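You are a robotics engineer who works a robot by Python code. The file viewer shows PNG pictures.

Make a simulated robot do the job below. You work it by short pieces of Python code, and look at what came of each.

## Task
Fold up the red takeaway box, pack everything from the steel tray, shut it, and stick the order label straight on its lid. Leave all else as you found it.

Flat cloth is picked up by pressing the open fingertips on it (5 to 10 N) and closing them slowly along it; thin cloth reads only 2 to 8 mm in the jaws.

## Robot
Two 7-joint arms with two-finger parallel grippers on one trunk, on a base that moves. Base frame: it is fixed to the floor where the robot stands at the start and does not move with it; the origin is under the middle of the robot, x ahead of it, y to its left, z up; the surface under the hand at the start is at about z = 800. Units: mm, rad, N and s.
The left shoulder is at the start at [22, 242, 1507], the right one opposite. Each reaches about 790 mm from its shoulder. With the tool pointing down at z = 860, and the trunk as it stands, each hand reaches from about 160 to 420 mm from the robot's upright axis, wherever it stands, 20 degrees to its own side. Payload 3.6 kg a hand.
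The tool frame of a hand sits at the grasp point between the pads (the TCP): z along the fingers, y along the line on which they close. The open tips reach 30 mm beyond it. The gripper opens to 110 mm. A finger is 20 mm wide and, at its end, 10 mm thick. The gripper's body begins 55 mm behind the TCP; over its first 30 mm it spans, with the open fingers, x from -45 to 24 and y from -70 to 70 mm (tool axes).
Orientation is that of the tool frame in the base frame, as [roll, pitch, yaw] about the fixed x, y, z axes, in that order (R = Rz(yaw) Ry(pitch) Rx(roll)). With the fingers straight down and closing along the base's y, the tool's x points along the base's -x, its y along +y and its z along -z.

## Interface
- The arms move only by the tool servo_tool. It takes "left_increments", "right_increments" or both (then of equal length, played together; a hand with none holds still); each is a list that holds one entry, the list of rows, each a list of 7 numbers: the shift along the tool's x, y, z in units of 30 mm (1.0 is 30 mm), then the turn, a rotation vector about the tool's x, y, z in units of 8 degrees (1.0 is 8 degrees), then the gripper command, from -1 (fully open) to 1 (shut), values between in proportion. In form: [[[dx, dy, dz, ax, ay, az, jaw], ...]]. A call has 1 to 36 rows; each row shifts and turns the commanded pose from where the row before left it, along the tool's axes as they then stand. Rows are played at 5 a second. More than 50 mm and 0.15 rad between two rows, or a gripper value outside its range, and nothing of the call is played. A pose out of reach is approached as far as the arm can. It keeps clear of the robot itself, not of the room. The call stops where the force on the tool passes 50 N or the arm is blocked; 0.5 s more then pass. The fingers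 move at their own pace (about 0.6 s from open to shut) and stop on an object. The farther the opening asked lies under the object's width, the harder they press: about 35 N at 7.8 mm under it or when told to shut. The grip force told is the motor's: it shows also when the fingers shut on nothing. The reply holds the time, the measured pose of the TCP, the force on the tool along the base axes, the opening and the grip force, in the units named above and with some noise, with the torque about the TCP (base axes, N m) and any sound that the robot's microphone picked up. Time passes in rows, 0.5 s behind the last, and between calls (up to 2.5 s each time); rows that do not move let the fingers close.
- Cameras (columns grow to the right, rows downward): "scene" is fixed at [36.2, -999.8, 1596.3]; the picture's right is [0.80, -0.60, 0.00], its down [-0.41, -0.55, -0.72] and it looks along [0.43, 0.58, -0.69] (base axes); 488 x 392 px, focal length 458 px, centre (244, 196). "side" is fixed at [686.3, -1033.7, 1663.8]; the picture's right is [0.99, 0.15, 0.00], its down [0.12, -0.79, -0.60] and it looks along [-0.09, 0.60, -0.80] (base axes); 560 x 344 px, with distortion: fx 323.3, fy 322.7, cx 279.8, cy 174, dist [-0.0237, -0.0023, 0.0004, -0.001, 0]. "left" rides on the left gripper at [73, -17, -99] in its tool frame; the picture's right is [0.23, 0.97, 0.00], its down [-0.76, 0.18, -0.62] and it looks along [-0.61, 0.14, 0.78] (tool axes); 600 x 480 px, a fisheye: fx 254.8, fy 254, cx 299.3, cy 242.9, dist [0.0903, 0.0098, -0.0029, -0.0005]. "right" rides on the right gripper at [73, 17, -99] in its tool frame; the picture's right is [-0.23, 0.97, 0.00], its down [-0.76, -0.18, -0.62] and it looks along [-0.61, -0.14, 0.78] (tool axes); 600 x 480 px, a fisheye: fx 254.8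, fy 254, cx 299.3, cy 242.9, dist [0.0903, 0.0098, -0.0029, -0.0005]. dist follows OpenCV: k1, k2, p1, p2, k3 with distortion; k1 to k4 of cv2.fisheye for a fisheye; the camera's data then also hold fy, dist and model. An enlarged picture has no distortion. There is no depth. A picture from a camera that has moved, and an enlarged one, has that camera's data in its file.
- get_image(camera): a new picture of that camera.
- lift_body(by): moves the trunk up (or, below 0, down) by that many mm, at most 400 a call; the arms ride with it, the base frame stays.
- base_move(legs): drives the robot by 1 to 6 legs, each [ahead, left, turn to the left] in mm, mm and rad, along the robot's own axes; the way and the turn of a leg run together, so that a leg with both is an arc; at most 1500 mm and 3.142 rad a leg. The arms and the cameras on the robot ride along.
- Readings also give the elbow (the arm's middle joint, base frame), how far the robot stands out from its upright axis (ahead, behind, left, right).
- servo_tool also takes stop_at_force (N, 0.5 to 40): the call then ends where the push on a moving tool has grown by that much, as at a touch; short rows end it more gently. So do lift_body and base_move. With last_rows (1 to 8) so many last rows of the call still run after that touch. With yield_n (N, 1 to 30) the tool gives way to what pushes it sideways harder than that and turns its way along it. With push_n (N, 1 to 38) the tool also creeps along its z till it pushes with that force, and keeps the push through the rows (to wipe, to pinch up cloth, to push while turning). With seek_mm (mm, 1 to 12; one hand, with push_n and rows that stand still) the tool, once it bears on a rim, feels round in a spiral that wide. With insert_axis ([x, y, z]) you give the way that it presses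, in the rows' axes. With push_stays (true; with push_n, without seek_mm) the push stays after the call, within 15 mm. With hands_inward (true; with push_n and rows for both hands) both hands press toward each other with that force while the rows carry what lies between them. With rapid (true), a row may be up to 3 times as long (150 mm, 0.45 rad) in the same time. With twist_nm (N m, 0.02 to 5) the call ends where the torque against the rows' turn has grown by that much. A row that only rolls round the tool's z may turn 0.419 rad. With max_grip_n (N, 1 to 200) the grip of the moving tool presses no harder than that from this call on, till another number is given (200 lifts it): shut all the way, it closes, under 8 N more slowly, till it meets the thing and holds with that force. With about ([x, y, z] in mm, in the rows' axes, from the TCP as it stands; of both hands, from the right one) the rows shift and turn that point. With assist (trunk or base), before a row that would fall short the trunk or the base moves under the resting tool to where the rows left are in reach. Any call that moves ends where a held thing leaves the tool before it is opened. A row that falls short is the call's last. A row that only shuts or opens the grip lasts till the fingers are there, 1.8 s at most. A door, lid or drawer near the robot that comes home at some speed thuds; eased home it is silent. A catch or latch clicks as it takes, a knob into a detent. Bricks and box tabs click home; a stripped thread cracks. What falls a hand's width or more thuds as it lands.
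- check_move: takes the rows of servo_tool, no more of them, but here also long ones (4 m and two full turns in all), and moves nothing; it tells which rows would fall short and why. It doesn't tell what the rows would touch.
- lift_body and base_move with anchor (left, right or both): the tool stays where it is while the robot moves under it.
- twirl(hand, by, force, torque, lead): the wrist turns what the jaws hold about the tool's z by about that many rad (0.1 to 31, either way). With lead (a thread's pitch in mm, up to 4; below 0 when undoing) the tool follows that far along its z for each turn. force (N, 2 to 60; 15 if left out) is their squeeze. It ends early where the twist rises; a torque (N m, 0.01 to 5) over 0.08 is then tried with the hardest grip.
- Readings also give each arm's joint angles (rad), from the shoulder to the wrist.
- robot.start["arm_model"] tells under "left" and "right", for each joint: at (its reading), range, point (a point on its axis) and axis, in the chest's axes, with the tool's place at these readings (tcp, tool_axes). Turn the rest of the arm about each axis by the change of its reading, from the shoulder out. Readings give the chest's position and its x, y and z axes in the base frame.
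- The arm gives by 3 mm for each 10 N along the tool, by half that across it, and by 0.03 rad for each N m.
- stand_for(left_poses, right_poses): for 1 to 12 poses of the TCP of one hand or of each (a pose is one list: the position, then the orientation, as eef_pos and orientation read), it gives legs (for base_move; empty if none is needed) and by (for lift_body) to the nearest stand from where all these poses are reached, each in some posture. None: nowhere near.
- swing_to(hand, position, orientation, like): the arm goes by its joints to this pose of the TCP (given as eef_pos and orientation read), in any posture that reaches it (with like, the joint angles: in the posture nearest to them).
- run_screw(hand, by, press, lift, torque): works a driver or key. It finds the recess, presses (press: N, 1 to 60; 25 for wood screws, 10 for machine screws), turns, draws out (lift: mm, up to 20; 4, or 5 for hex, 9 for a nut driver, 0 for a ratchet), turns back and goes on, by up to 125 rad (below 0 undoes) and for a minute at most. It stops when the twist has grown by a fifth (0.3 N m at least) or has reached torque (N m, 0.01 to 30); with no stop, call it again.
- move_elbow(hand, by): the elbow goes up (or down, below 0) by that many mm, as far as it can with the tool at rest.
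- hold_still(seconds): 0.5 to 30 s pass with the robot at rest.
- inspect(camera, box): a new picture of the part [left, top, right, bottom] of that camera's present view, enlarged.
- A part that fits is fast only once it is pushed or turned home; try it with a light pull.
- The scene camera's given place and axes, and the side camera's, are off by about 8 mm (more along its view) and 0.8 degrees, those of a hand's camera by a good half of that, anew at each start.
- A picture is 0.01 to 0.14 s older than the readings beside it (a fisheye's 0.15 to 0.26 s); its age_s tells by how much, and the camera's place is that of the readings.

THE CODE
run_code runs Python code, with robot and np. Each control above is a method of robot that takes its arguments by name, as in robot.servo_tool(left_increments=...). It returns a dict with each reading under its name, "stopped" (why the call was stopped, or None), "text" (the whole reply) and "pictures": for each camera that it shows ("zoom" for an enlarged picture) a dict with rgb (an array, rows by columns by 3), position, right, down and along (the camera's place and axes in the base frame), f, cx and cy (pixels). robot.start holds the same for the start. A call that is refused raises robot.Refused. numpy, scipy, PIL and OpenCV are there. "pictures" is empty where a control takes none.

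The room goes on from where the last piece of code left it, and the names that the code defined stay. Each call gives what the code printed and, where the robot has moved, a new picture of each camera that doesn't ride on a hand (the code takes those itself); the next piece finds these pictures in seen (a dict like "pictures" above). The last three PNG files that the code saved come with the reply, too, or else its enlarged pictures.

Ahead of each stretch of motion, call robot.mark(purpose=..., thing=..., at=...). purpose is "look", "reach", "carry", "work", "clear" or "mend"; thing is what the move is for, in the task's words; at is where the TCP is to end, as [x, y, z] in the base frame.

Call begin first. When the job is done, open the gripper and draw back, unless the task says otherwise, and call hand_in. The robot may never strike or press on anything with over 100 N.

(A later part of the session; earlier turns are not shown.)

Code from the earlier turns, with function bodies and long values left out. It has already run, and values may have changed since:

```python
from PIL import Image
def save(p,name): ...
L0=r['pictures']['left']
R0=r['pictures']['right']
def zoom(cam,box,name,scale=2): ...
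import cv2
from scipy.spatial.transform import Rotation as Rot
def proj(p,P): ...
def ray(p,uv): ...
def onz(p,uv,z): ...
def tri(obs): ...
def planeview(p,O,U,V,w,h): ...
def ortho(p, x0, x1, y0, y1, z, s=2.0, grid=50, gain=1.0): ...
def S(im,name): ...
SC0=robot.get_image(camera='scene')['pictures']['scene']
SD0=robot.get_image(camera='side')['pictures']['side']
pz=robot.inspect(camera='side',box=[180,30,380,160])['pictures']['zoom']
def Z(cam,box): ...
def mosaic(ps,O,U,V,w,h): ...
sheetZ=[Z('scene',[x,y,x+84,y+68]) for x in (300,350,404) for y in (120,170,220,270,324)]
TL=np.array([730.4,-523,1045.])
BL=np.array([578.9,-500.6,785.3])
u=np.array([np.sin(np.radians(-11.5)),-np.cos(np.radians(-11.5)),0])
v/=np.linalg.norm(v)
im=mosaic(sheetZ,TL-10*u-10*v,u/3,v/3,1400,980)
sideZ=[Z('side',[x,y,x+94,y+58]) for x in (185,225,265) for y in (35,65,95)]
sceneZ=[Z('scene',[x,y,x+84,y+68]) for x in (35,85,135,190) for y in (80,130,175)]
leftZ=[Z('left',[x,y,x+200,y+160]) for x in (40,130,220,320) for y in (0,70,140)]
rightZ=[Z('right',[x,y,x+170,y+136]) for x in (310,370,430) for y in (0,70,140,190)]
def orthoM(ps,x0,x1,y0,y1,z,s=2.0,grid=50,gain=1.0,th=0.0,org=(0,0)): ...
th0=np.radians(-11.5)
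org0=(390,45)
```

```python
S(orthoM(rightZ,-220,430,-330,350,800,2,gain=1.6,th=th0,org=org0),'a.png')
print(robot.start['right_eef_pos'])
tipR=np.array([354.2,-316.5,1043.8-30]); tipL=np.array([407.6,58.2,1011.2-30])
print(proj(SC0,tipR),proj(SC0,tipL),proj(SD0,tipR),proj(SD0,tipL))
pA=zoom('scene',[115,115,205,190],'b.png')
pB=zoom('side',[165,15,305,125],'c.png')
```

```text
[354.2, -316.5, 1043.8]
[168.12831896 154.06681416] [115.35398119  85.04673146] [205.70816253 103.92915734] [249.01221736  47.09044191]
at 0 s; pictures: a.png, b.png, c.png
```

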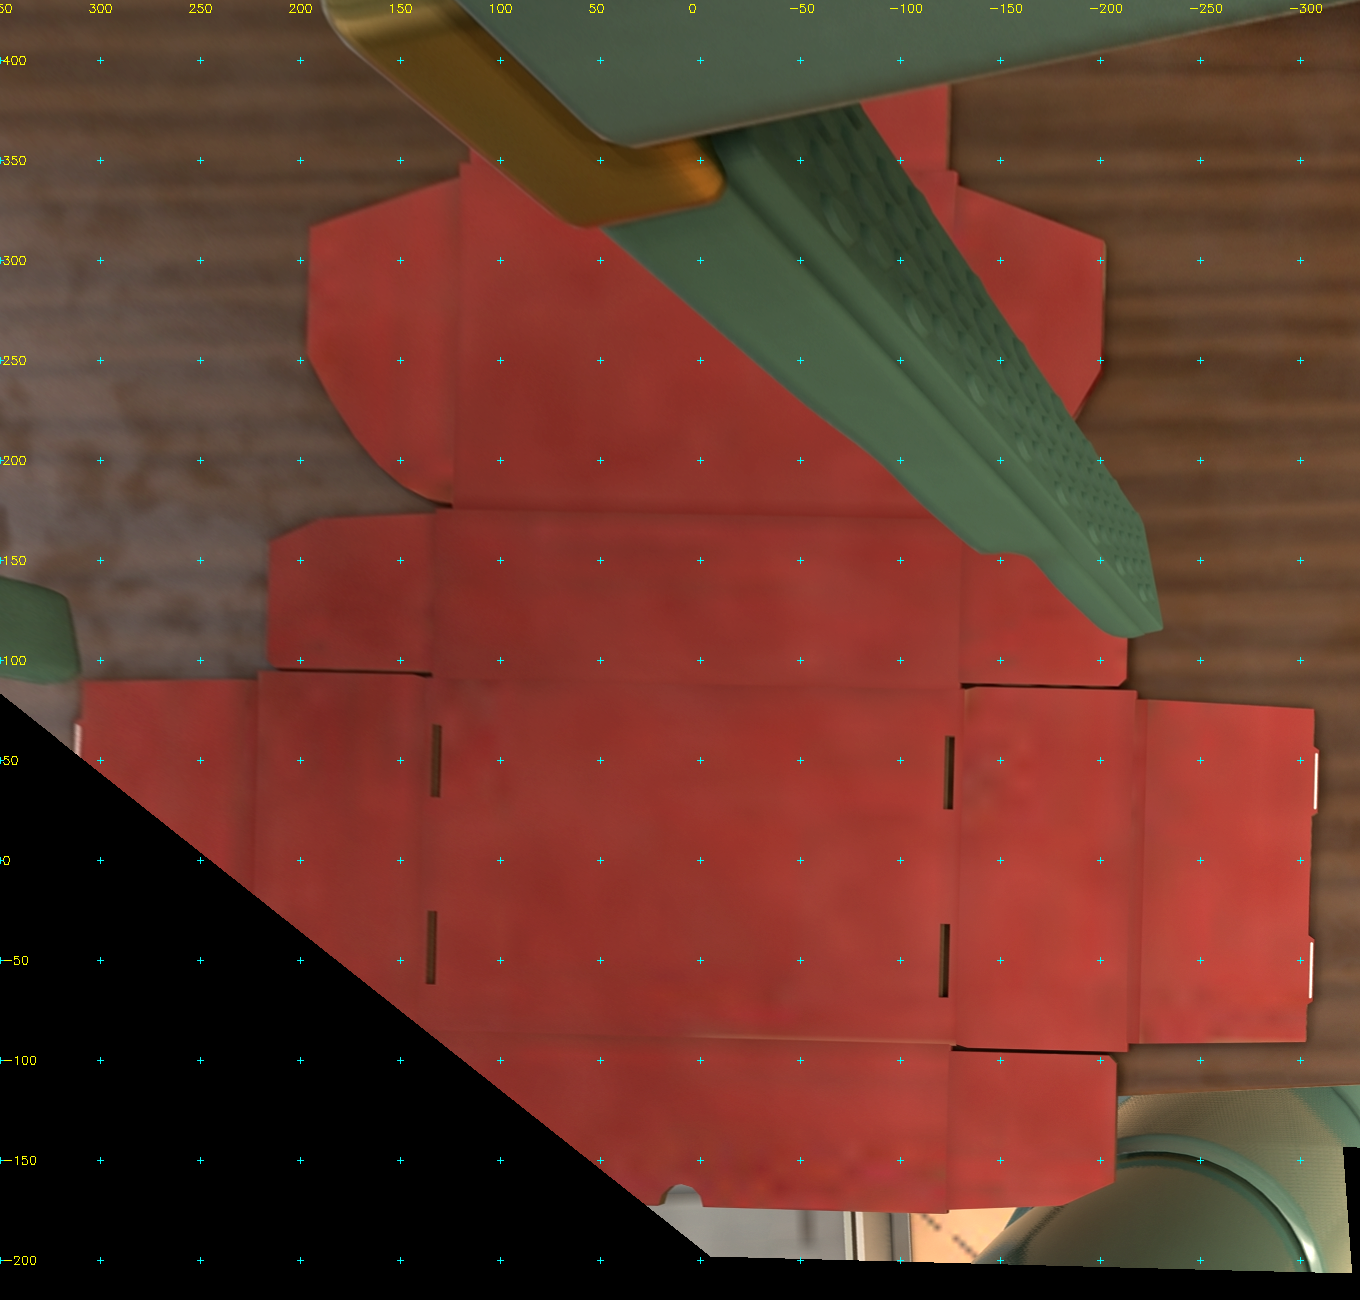

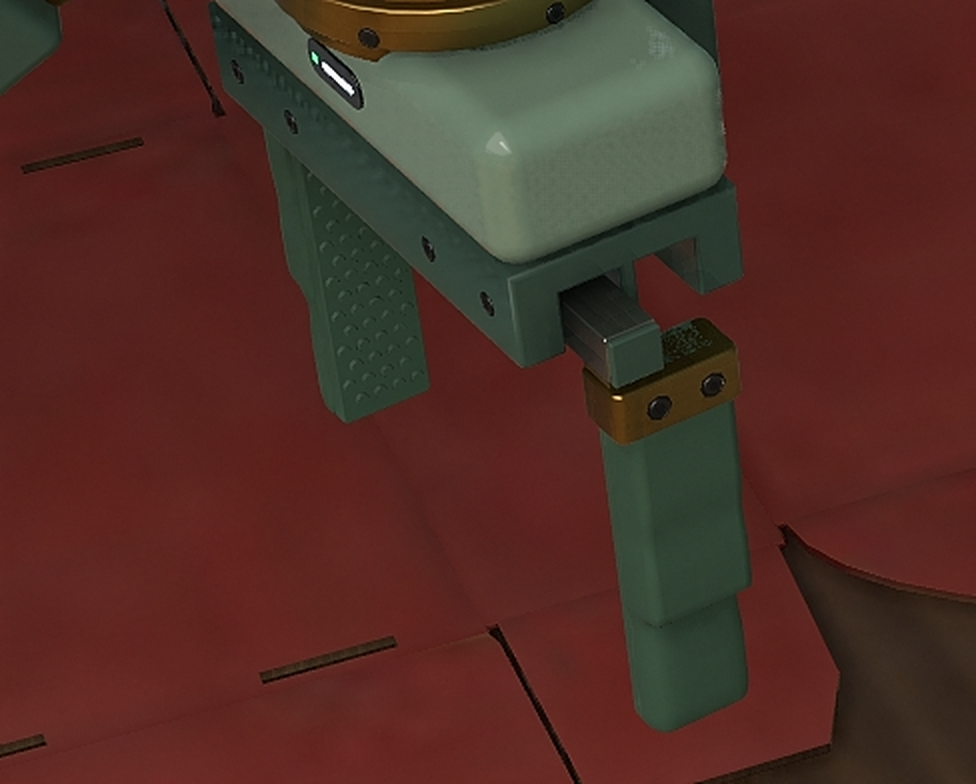

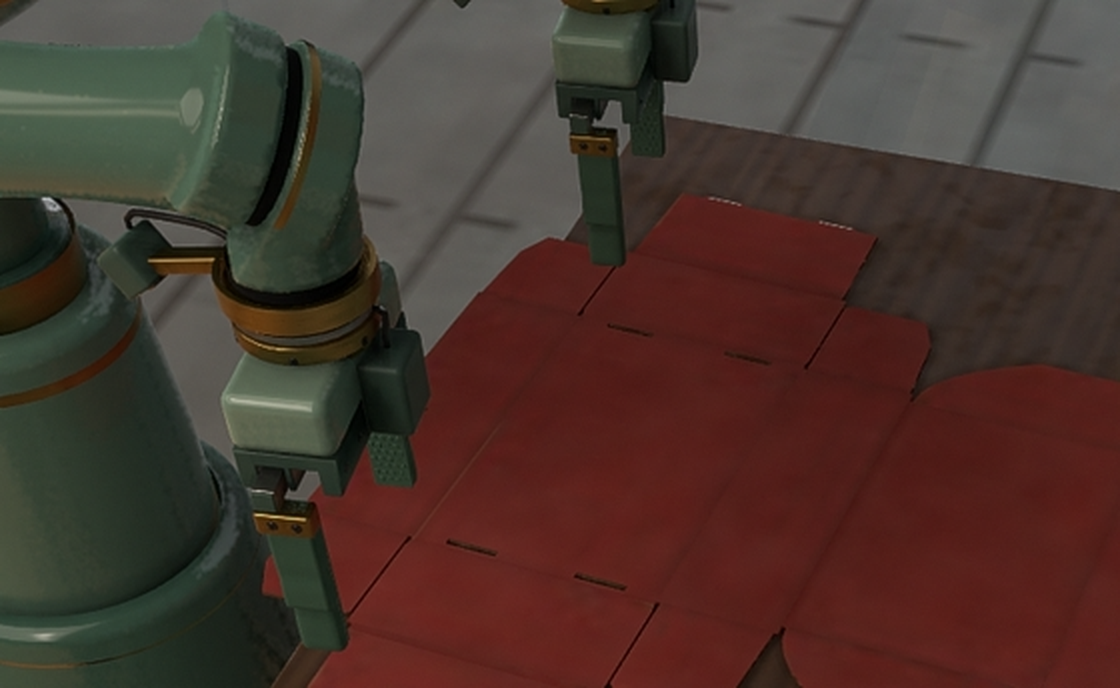

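```python
pR1=zoom('right',[140,190,240,270],'a.png',1.5)
pL1=zoom('left',[30,250,130,330],'b.png',1.5)
pLabS=Z('scene',[275,125,355,190]); pLabD=Z('side',[300,130,380,195])
trayZ=[Z('right',[x,y,x+150,y+120]) for x in (0,70,150) for y in (30,90,150)]
trayS=[Z('scene',[x,y,x+110,y+88]) for x in (125,185,245) for y in (205,255,304)]
trayD=[Z('side',[x,y,x+94,y+58]) for x in (105,170) for y in (140,180,225)]
S(np.hstack([orthoM(t,-150,220,-900,-330,800,1.1,gain=1.3,th=th0,org=org0) for t in (trayZ,trayS)]),'c.png')
```

```text
at 0 s; pictures: a.png, b.png, c.png
```

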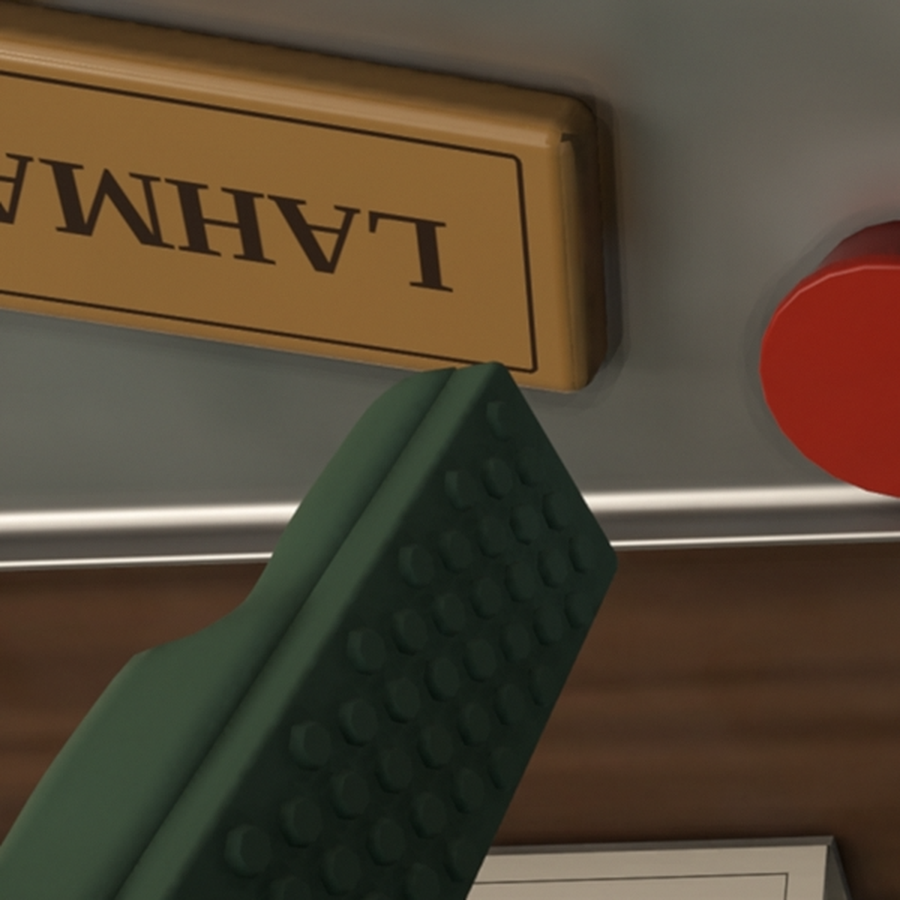

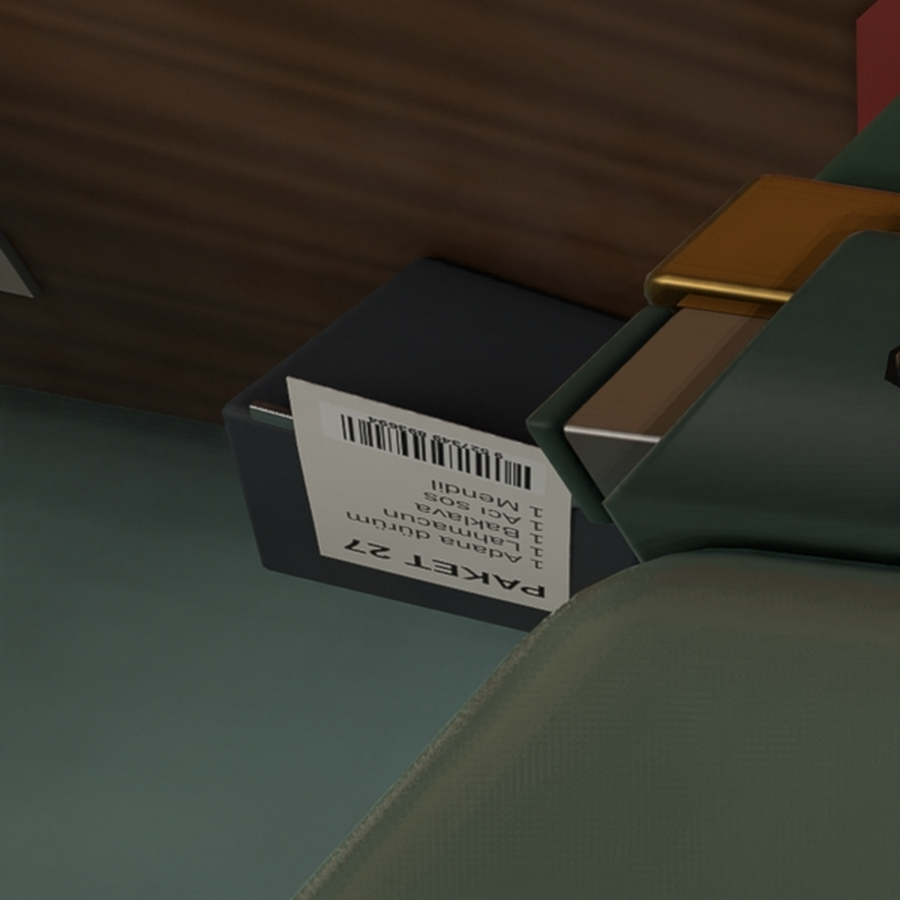

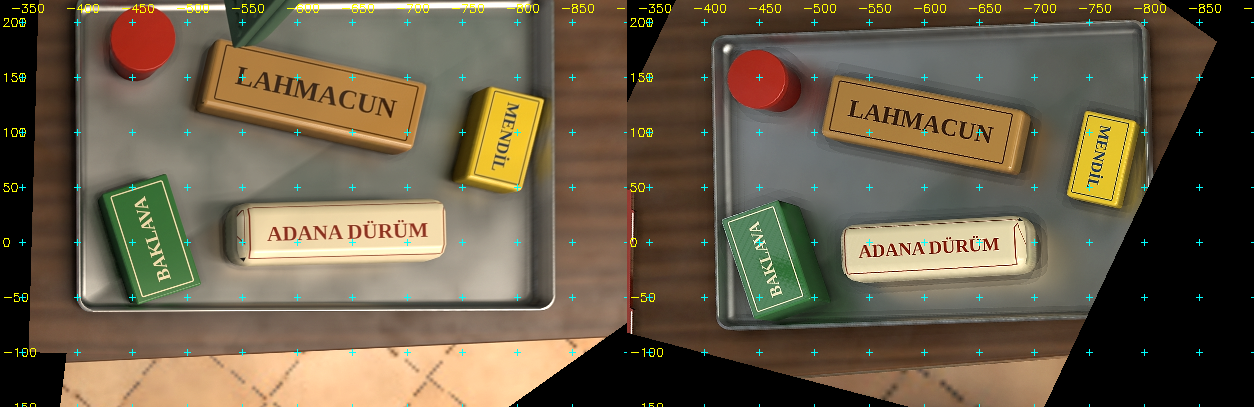

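```python
for t,n in ((trayZ,'a.png'),(trayS,'b.png'),(trayD,'c.png')):
    S(orthoM(t,-110,250,-880,-360,800,2.5,grid=0,gain=1.3,th=th0,org=org0),n)
```

```text
at 0 s; pictures: a.png, b.png, c.png
```

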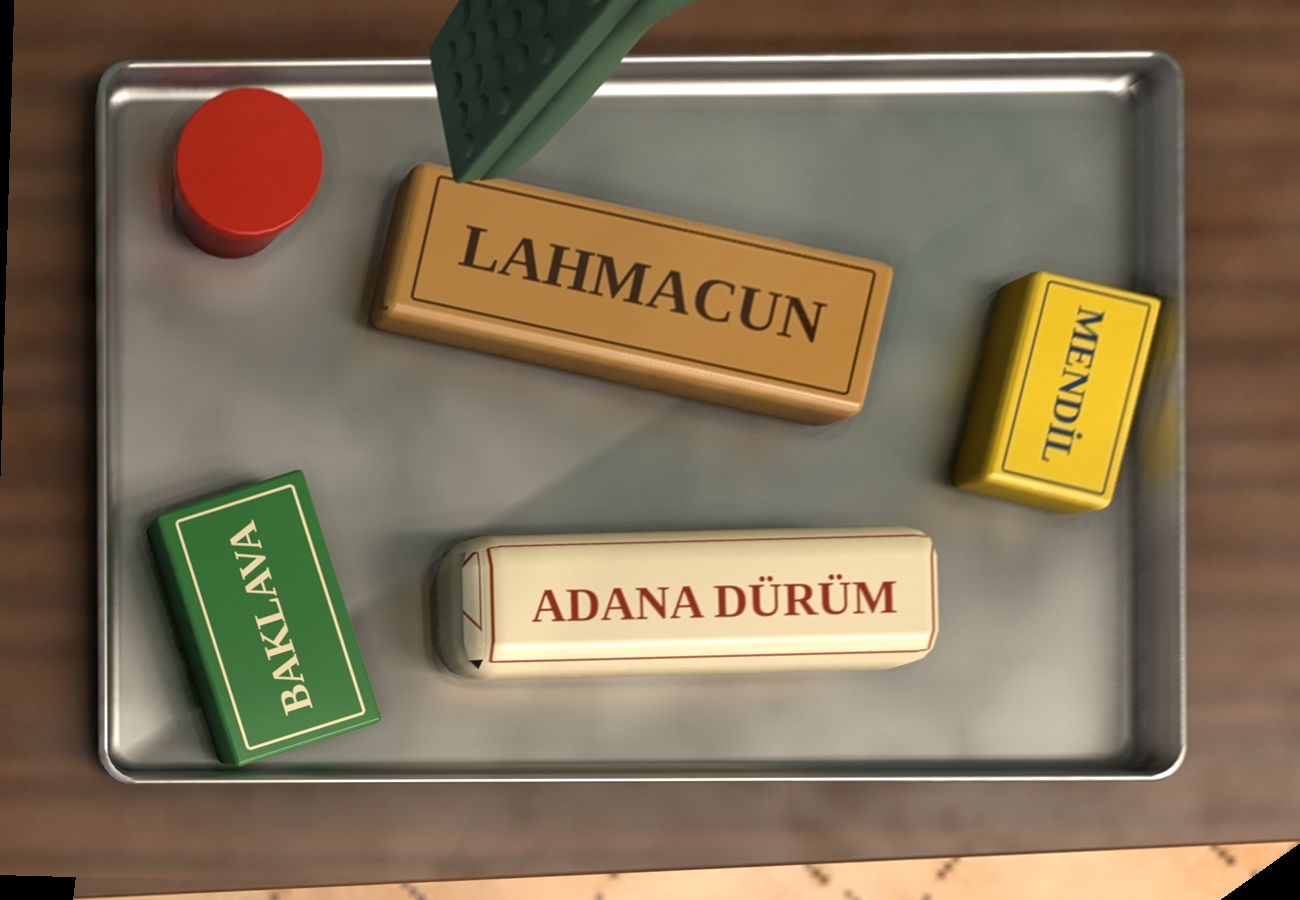

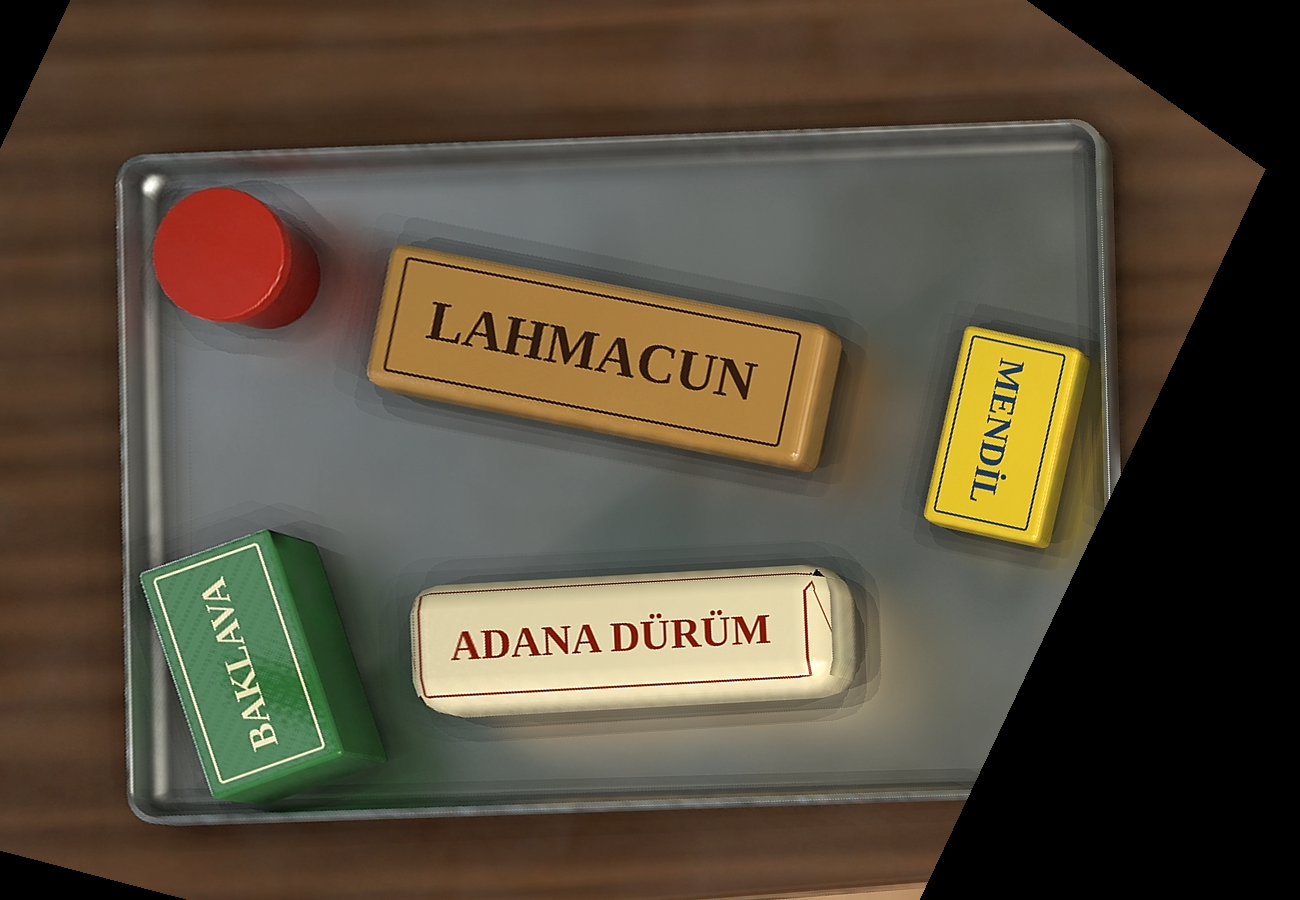

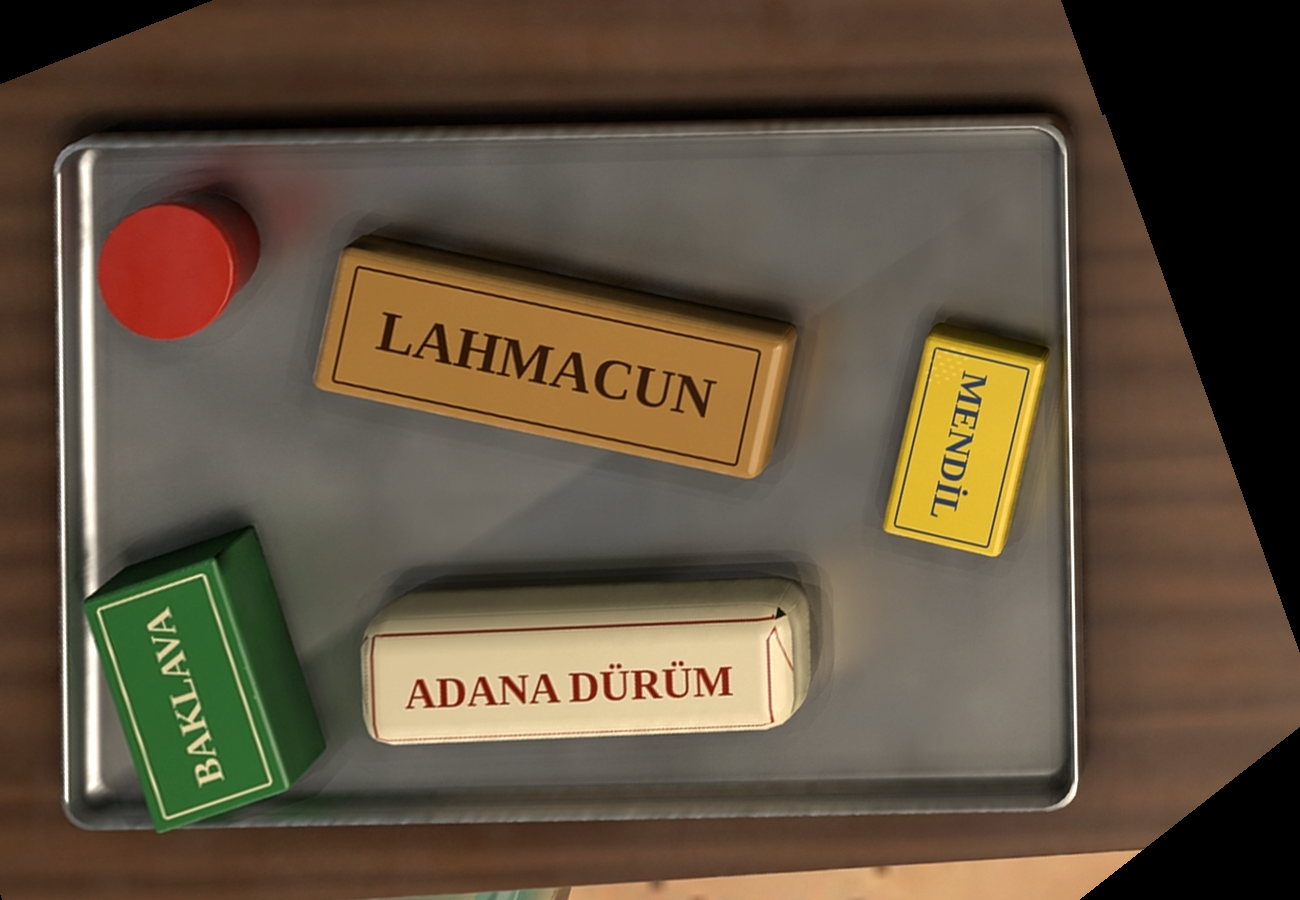

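```python
from scipy.optimize import least_squares
def camR(p): return np.stack([p['right'],p['down'],p['along']],1).astype(float)
def RPY(o): return Rot.from_euler('xyz',o).as_matrix()
base={'side':SD0,'scene':SC0,'left':L0,'right':R0}
# use mean of zoom camera poses as nominal (hand camera's readings are noisy)
print(leftZ[0]['position'],leftZ[5]['position'],L0['position'],rightZ[0]['position'],R0['position'],trayZ[0]['position'])
ex0=np.array([np.cos(th0),np.sin(th0),0]);ey0=np.array([-np.sin(th0),np.cos(th0),0])
def oP(uv,x1,y1,s): return np.array([org0[0],org0[1],800.])+(x1-uv[1]/s)*ex0+(y1-uv[0]/s)*ey0
obs=[] # cam, name, world dir (nominal), weight
def addO(cam,d,x1=430,y1=350,s=2,w=1):
    for k,uv in d.items():
        v=oP(uv,x1,y1,s)-base[cam]['position']; obs.append((cam,k,v/np.linalg.norm(v),w))
def addZ(cam,p,d,sc,w=1):
    for k,uv in d.items():
        obs.append((cam,k,ray(p,((uv[0]+.5)/sc-.5,(uv[1]+.5)/sc-.5)),w))
addO('side',dict(sBL=(443.5,802),sFL=(439,987),sBR=(950.5,807),sFR=(946.5,992),iBL=(91,728),iFL=(83,1053),iBR=(1308,740),iFR=(1303,1066),eBL1=(330,564),eBL2=(277,588),eBR1=(1077,572),eBR2=(1126,597),dL=(317,278),dR=(1100,286),lL=(467,212),lR=(955,218),eFL2=(263,1198),eFL1=(314,1223),fL=(428,1235),oBR=(1135,725),oBL=(266,716),dL2=(314,402),dR2=(1097,409)))
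addO('scene',dict(sBL=(543,837),sFL=(540,1015),sBR=(1026,834),sFR=(1023,1013),eBR1=(1146,605),eBR2=(1193,629),dL=(422,335),dR=(1166,330),lL=(563,271),lR=(1029,267),eFL2=(373,1219),eFL1=(421,1243),fL=(530,1254),fR=(1030,1254),eFR1=(1139,1243),eFR2=(1186,1220),oBR=(1203,752),dR2=(1164,448)))
addO('left',dict(sBL=(443.5,760.5),sFL=(443,941),sBR=(942,764),sFR=(940.5,944.5),iBL=(93,688),iFL=(93,1007),iBR=(1291,699),iFR=(1286,1013),eBL1=(324,526),eBL2=(275,549),eBR1=(1065,533),eBR2=(1113,557),eFL2=(275,1147),eFL1=(324,1171),fL=(436,1182),oBR=(1120,683),dR2=(1084,372),
   Lpp=(352,716),Lpm=(335,630),Lmp=(853,610),Lmm=(835,527)))
addO('right',dict(sBL=(436,761),sFL=(431.5,947),sBR=(949,773),sFR=(944.5,960.5),iBR=(1314,710),iFR=(1306,1041),eBL1=(319,519),eBL2=(269,542),dL=(310,227),dR=(1105,241),lL=(460,164),lR=(957,172),fR=(948,1213),eFR1=(1063,1205),eFR2=(1114,1183),oBR=(1137,691),oBL=(258,672),dL2=(307,353),
   Rpp=(1162,629),Rpm=(1143,517)))
addZ('right',pR1,dict(Rmp=(502,362),Rmm=(619,557)),1.5)
addZ('scene',pA,dict(Rpp=(346,421),Rpm=(429,389)),2)
addZ('side',pB,dict(Rpp=(378,484),Rpm=(416,487),Lpp=(637,155),Lpm=(664,156)),2)
addZ('scene',pLabS,dict(labNL=(117,255),labNR=(247,459),labFL=(585,164),labFR=(735,358)),2)
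addZ('side',pLabD,dict(labNL=(381,98),labNR=(282,259),labFL=(719,227),labFR=(632,396)),2)
addZ('left',pL1,dict(labNR=(286,377),labFR=(321,555)),1.5)
k=dict(x1=250,y1=-360,s=2.5)
addO('right',dict(bk1=(176,519),bk2=(293,485),bk3=(365,712),bk4=(248,749),la1=(436,175),la2=(877,273),la3=(849,395),la4=(412,300),me1=(1049,280),me2=(1147,303),me3=(1102,493),me4=(1002,471),so=(248.5,160),ad1=(531,622),ad2=(897,613)),**k)
addO('scene',dict(bk1=(153,578),bk2=(259,544),bk3=(326,749),bk4=(220,784),la1=(407,257),la2=(802,335),la3=(779,446),la4=(384,369),me1=(972,335),me2=(1066,353),me3=(1027,532),me4=(936,513),so=(222.5,254),ad1=(450,660),ad2=(771,644)),**k)
addO('side',dict(bk1=(97,609),bk2=(205,573),bk3=(273,782),bk4=(166,820),la1=(357,266),la2=(760,349),la3=(736,466),la4=(333,383),me1=(933,350),me2=(1030,370),me3=(989,548),me4=(894,529),so=(167,271),ad1=(404,709),ad2=(733,696)),**k)
TL_=np.array(robot.start['left_eef_pos']);TR_=np.array(robot.start['right_eef_pos'])
RL_=RPY(robot.start['left_orientation']);RR_=RPY(robot.start['right_orientation'])
known={}
for h,T,Rm in (('L',TL_,RL_),('R',TR_,RR_)):
    for a,ya in (('p',55),('m',-55)):
        for b,xb in (('p',9.8),('m',-9.8)):
            known[h+a+b]=T+Rm@np.array([xb,ya,29.8])
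names=sorted({o[1] for o in obs}); cams=['side','scene','left','right']
def tri2(os):
    A=np.zeros((3,3));b=np.zeros(3)
    for o,d in os:
        M=np.eye(3)-np.outer(d,d);A+=M;b+=M@o
    return np.linalg.solve(A,b)
X0=[]
for n in names:
    X0.append(known[n] if n in known else tri2([(base[o[0]]['position'],o[2]) for o in obs if o[1]==n]))
def res(x,full=False):
    C=x[:24].reshape(4,6);X=x[24:].reshape(-1,3);r=[];info=[]
    for cam,n,d,w in obs:
        c=C[cams.index(cam)];o=base[cam]['position']+c[:3];dd=Rot.from_rotvec(c[3:]).apply(d)
        e=np.cross(X[names.index(n)]-o,dd); r+=list(e*w/0.5); info.append((cam,n,np.linalg.norm(e)))
    for n in known:
        if n in names: r+=list((X[names.index(n)]-known[n])/0.7)
    for i,cam in enumerate(cams):
        s=1 if i<2 else .55
        r+=list(C[i,:3]/(8*s));r+=list(C[i,3:]/(0.014*s))
    zs=[X[names.index(n)][2] for n in ('sBL','sFL','sBR','sFR')]; r+=list((np.array(zs)-np.mean(zs))/0.3)
    return info if full else np.array(r)
sol=least_squares(res,np.concatenate([np.zeros(24),np.ravel(X0)]),loss='soft_l1',x_scale=np.concatenate([np.tile([1,1,1,.002,.002,.002],4),np.ones(3*len(names))]))
np.set_printoptions(precision=3,suppress=True,linewidth=150)
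C=sol.x[:24].reshape(4,6);X=dict(zip(names,sol.x[24:].reshape(-1,3)))
print(C[:,:3],np.degrees(C[:,3:]))
print([(a,b,round(c,1)) for a,b,c in res(sol.x,True) if c>0.7])
for n in names: print(n,X[n].round(1))
```

```text
[ 334.4   41.4 1109.2] [ 334.4   41.4 1109.2] [ 334.4   41.4 1109.2] [ 282.  -298.7 1142.8] [ 282.  -298.7 1142.8] [ 282.  -298.7 1142.8]
[[-1.929  1.162  2.121]
 [ 0.443  7.154  3.052]
 [-5.708  3.41   9.   ]
 [ 0.675  2.81  -7.684]] [[ 0.028 -0.592 -0.24 ]
 [ 0.797 -0.879 -0.796]
 [-0.157  0.803 -0.425]
 [ 0.503 -0.021  0.703]]
[('side', 'Rpm', np.float64(0.7)), ('side', 'Lpp', np.float64(0.9)), ('side', 'la2', np.float64(1.1)), ('side', 'me2', np.float64(1.0))]
Lmm [416.9   2.1 981.2]
Lmp [397.9   2.  981.6]
Lpm [416.8 113.5 981.8]
Lpp [398.4 114.  981. ]
Rmm [ 363.6 -371.9 1014. ]
Rmp [ 344.5 -371.8 1014.3]
Rpm [ 364.3 -261.  1013.9]
Rpp [ 344.8 -260.8 1013.8]
ad1 [ 281.1 -481.7  836.5]
ad2 [ 260.3 -605.8  836.3]
bk1 [ 340.  -369.3  830.8]
bk2 [ 344.5 -412.3  829.8]
bk3 [ 260.3 -422.1  829.7]
bk4 [ 255.2 -379.   830.5]
dL [725.3 175.4 803.3]
dL2 [665.  188.4 803.4]
dR [ 641.6 -207.3  803.1]
dR2 [ 581.9 -193.6  802.7]
eBL1 [584.1 197.8 802.7]
eBL2 [577.7 224.3 803.2]
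eBR1 [ 504.7 -168.2  802.8]
eBR2 [ 487.6 -189.6  802.8]
eFL1 [265.4 267.5 802.7]
eFL2 [282.7 289.  803.3]
eFR1 [185.9 -99.3 802.9]
eFR2 [ 192.  -126.1  803.5]
fL [247.9 213.3 802.3]
fR [192.4 -43.3 803.2]
iBL [528.4 328.6 803.3]
iBR [ 399.2 -264.6  802.5]
iFL [371.3 363.4 803.3]
iFR [ 242.1 -230.8  802.7]
lL [742.5  97.7 802. ]
lR [ 689.8 -142.5  802.4]
la1 [ 446.5 -487.7  821.8]
la2 [ 381.7 -635.9  822.2]
la3 [ 340.2 -617.9  822.5]
la4 [ 403.9 -470.2  822.6]
labFL [ 837.  -312.2  874.9]
labFR [ 811.6 -383.3  874.9]
labNL [ 730.4 -273.4  874.5]
labNR [ 704.5 -344.8  874.2]
me1 [ 367.9 -700.6  819.1]
me2 [ 352.9 -735.6  818. ]
me3 [ 287.4 -705.8  818.1]
me4 [ 302.4 -671.5  818.4]
oBL [516.5 242.9 802.6]
oBR [ 424.8 -181.3  802.1]
sBL [456.7 164.  802.8]
sBR [403.1 -83.6 802.7]
sFL [367.3 183.6 802.7]
sFR [313.6 -64.1 802.8]
so [ 461.1 -419.4  827.8]
at 0 s; pictures: none, as the robot has not moved
```

```python
CAL={}
for i,cam in enumerate(cams):
    Rc=camR(base[cam]); 
    if cam in('side','scene'): CAL[cam]=(C[i,:3].copy(),C[i,3:].copy())
    else:
        Rt=RL_ if cam=='left' else RR_
        CAL[cam]=(Rt.T@C[i,:3],Rt.T@C[i,3:])
def fix(p,cam,Rt=None):
    q=dict(p); t,w=CAL[cam]
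    if Rt is not None: t=Rt@t; w=Rt@w
    M=Rot.from_rotvec(w).as_matrix()
    q['position']=np.asarray(p['position'])+t
    for k in('right','down','along'): q[k]=M@np.asarray(p[k])
    q['raw']=p; q['Rt']=Rt; q['cam']=cam
    return q
sideF=[fix(p,'side') for p in sideZ]; sceneF=[fix(p,'scene') for p in sceneZ]
leftF=[fix(p,'left',RL_) for p in leftZ]; rightF=[fix(p,'right',RR_) for p in rightZ]
BOX=dict(o=np.array([385.2,50.0,800.]),th=np.radians(-12.27))
def Rz(a): return Rot.from_euler('z',a).as_matrix()
def toB(P): return (np.asarray(P,float)-BOX['o'])@Rz(BOX['th'])
def frB(P): return np.asarray(P,float)@Rz(BOX['th']).T+BOX['o']
for n in names: print(n,toB(X[n]).round(1))
S(orthoM(leftF,-180,190,-10,320,802.7,3.5,grid=20,gain=1.8,th=BOX['th'],org=BOX['o'][:2]),'a.png')
S(orthoM(rightF,-180,190,-320,10,802.7,3.5,grid=20,gain=1.8,th=BOX['th'],org=BOX['o'][:2]),'b.png')
S(orthoM(sceneF,150,430,-220,220,802.7,3,grid=20,gain=1.8,th=BOX['th'],org=BOX['o'][:2]),'c.png')
```

```text
Lmm [ 41.2 -40.1 181.2]
Lmp [ 22.6 -44.2 181.6]
Lpm [ 17.4  68.7 181.8]
Lpp [ -0.7  65.3 181. ]
Rmm [  68.6 -416.8  214. ]
Rmp [  49.9 -420.9  214.3]
Rpm [  45.7 -308.3  213.9]
Rpp [  26.6 -312.3  213.8]
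ad1 [  11.3 -541.6   36.5]
ad2 [  17.3 -667.3   36.3]
bk1 [  45.  -419.3   30.8]
bk2 [  58.5 -460.4   29.8]
bk3 [ -21.7 -487.8   29.7]
bk4 [ -35.9 -446.8   30.5]
dL [305.7 194.8   3.3]
dL2 [244.  194.7   3.4]
dR [ 305.2 -196.9    3.1]
dR2 [ 244.  -196.3    2.7]
eBL1 [163.  186.7   2.7]
eBL2 [151.1 211.2   3.2]
eBR1 [ 163.1 -187.8    2.8]
eBR2 [ 151.  -212.4    2.8]
eFL1 [-163.3  187.1    2.7]
eFL2 [-150.9  211.7    3.3]
eFR1 [-163.1 -188.2    2.9]
eFR2 [-151.4 -213.2    3.5]
fL [-168.9  130.4    2.3]
fR [-168.6 -132.1    3.2]
iBL [ 80.7 302.7   3.3]
iBR [  80.6 -304.4    2.5]
iFL [-80.2 303.3   3.3]
iFR [ -80.2 -304.8    2.7]
lL [339.  122.5   2. ]
lR [ 338.5 -123.3    2.4]
la1 [ 174.2 -512.4   21.8]
la2 [ 142.3 -671.    22.2]
la3 [  97.9 -662.2   22.5]
la4 [ 128.8 -504.3   22.6]
labFL [ 518.5 -257.9   74.9]
labFR [ 508.7 -332.8   74.9]
labNL [ 406.  -242.7   74.5]
labNR [ 395.9 -317.9   74.2]
me1 [ 142.6 -737.1   19.1]
me2 [ 135.4 -774.5   18. ]
me3 [  65.1 -759.3   18.1]
me4 [  72.4 -722.6   18.4]
oBL [ 87.3 216.4   2.6]
oBR [  87.8 -217.6    2.1]
sBL [ 45.6 126.5   2.8]
sBR [  45.9 -126.7    2.7]
sFL [-45.9 126.7   2.7]
sFR [ -45.7 -126.7    2.8]
so [ 173.9 -442.5   27.8]
at 0 s; pictures: a.png, b.png, c.png
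```

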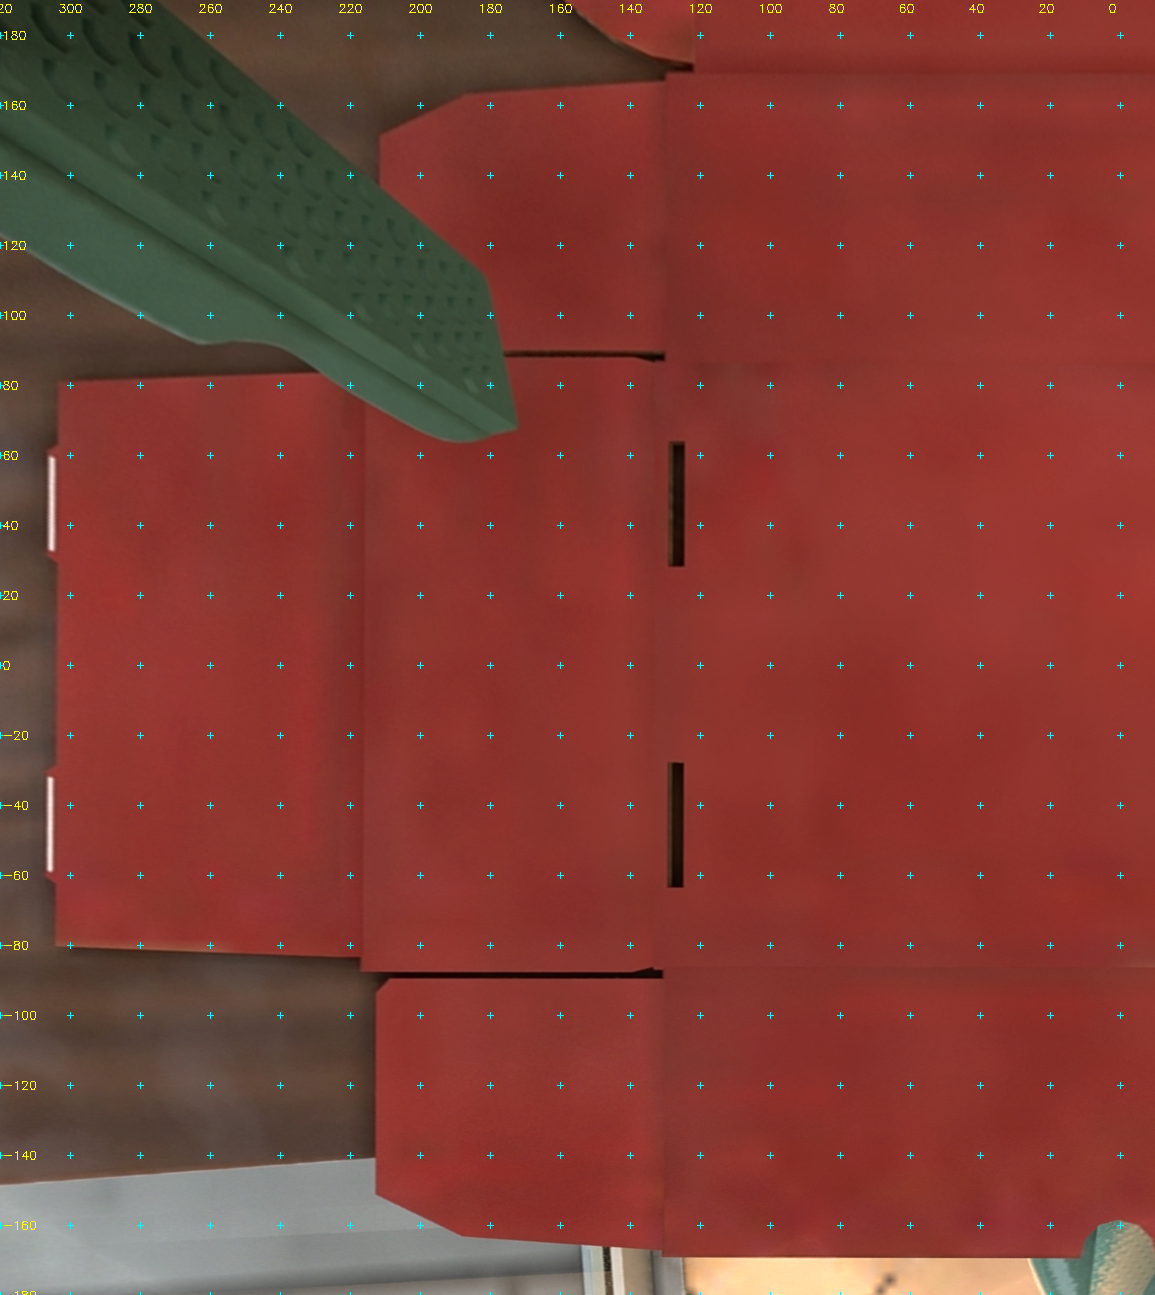

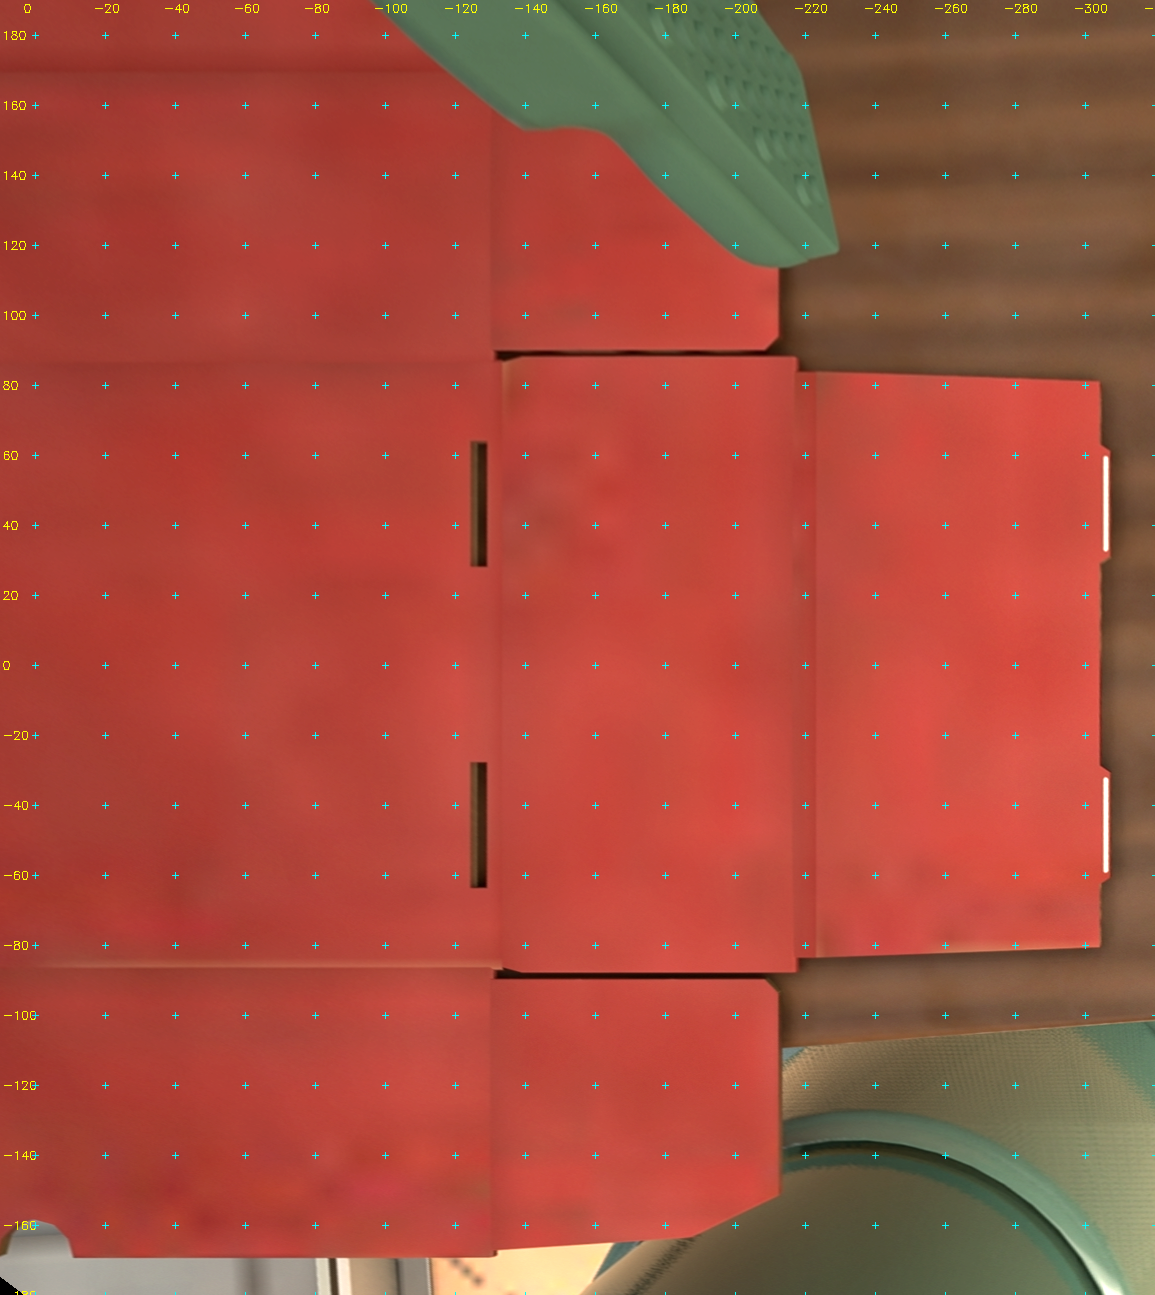

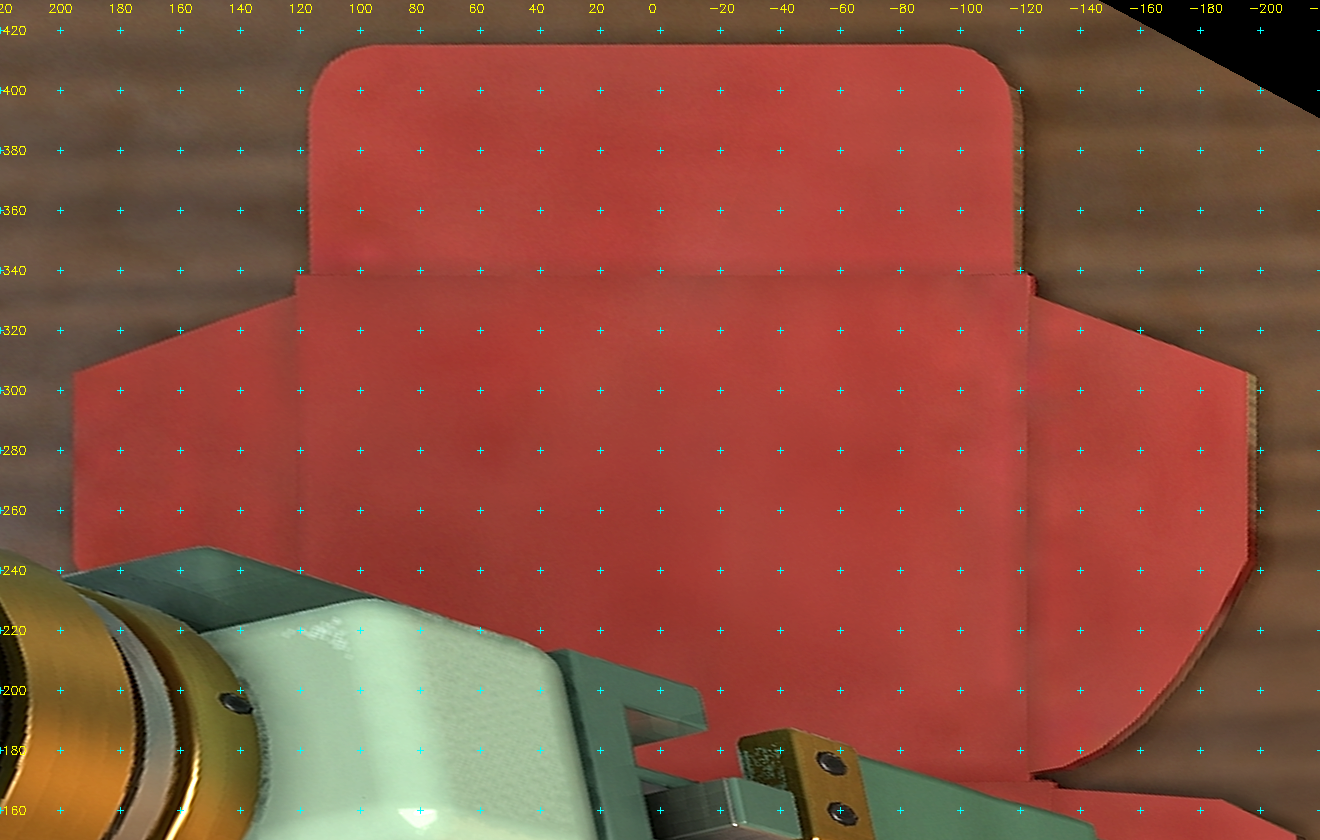

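```python
ST=dict(robot.start)
AM=robot.start['arm_model']
def fk(hand,q,chest=None,pts=False):
    m=AM[hand]; Rr=np.eye(3); t=np.zeros(3); P=[];A=[]
    for i in range(7):
        a=np.array(m['axis'][i],float);a/=np.linalg.norm(a); p=np.array(m['point'][i],float)
        P.append(Rr@p+t);A.append(Rr@a)
        M=Rot.from_rotvec(a*(q[i]-m['at'][i])).as_matrix()
        t=t+Rr@(p-M@p); Rr=Rr@M
    T=Rr@np.array(m['tcp'])+t; Rt=Rr@np.array(m['tool_axes']).T
    if chest is None: chest=(np.array(ST['chest position']),np.array(ST['chest axes']).T)
    c,Rc=chest
    if pts: return c+Rc@T,Rc@Rt,np.array(P)@Rc.T+c,np.array(A)@Rc.T
    return c+Rc@T,Rc@Rt
print(fk('left',ST['left_joint angles'],pts=True))
def Rtool(z,y):
    z=np.asarray(z,float);z=z/np.linalg.norm(z);y=np.asarray(y,float);y=y-z*(y@z);y/=np.linalg.norm(y)
    return np.stack([np.cross(y,z),y,z],1)
def poseB(p,z=(0,0,-1),y=(0,1,0)):
    return (frB(p),Rz(BOX['th'])@Rtool(z,y))
def plist(P): return [float(a) for a in P[0]]+[float(a) for a in Rot.from_matrix(P[1]).as_euler('xyz')]
hold=poseB((-10,20,33))
for nm,kw in dict(
  dust=dict(left_poses=[plist(hold)],right_poses=[plist(poseB((275,-140,30)))]),
  ear=dict(left_poses=[plist(hold)],right_poses=[plist(poseB((125,-160,30)))]),
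  front=dict(left_poses=[plist(hold)],right_poses=[plist(poseB((-185,-95,15),z=(0.5,0,-0.866)))]),
  sides=dict(left_poses=[plist(hold),plist(poseB((0,370,30)))],right_poses=[plist(poseB((0,-370,30))),plist(hold)]),
  ).items():
    try:
        r=robot.stand_for(**kw); print(nm,r['text'])
    except Exception as e: print(nm,e)
# column size
for cam,p in (('scene',fix(SC0,'scene')),('side',fix(SD0,'side'))):
    im=cv2.resize(np.asarray(p['rgb']).astype(np.uint8),None,fx=2,fy=2,interpolation=cv2.INTER_CUBIC)
    for z,rr in ((600,130),(800,130),(1000,100),(1200,100)):
        a=np.linspace(0,2*np.pi,60);uv=proj(p,np.stack([2+rr*np.cos(a),2+rr*np.sin(a),z+0*a],1))*2+.5
        cv2.polylines(im,[uv.astype(np.int32)],True,(255,255,0),1)
    S(im,cam+'.png')
```

```text
(array([ 406.612,   57.258, 1010.93 ]), array([[-1.   , -0.001, -0.   ],
       [-0.001,  1.   , -0.   ],
       [ 0.   , -0.   , -1.   ]]), array([[  21.201,  172.8  , 1505.912],
       [  21.201,  240.8  , 1505.919],
       [  52.939,  229.632, 1418.544],
       [ 150.716,  190.3  , 1225.106],
       [ 233.364,  148.507, 1197.531],
       [ 406.68 ,   57.292, 1200.935],
       [ 406.671,   57.282, 1145.934]]), array([[ 0.   , -1.   ,  0.   ],
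       [ 0.94 , -0.   ,  0.341],
       [-0.338,  0.12 ,  0.933],
       [-0.465, -0.884, -0.055],
       [-0.885,  0.466, -0.017],
       [-0.777, -0.382,  0.501],
       [ 0.   ,  0.   ,  1.   ]]))
dust legs: []
by: -600.0
ear legs: []
by: -300.0
front legs: [[-75.0, 0.0, 0.0], [0.0, 0.0, -0.262]]
by: -200.0
sides legs: [[75.0, 75.0, 0.0]]
by: -200.0
at 0 s; pictures: scene, side, scene.png, side.png
```

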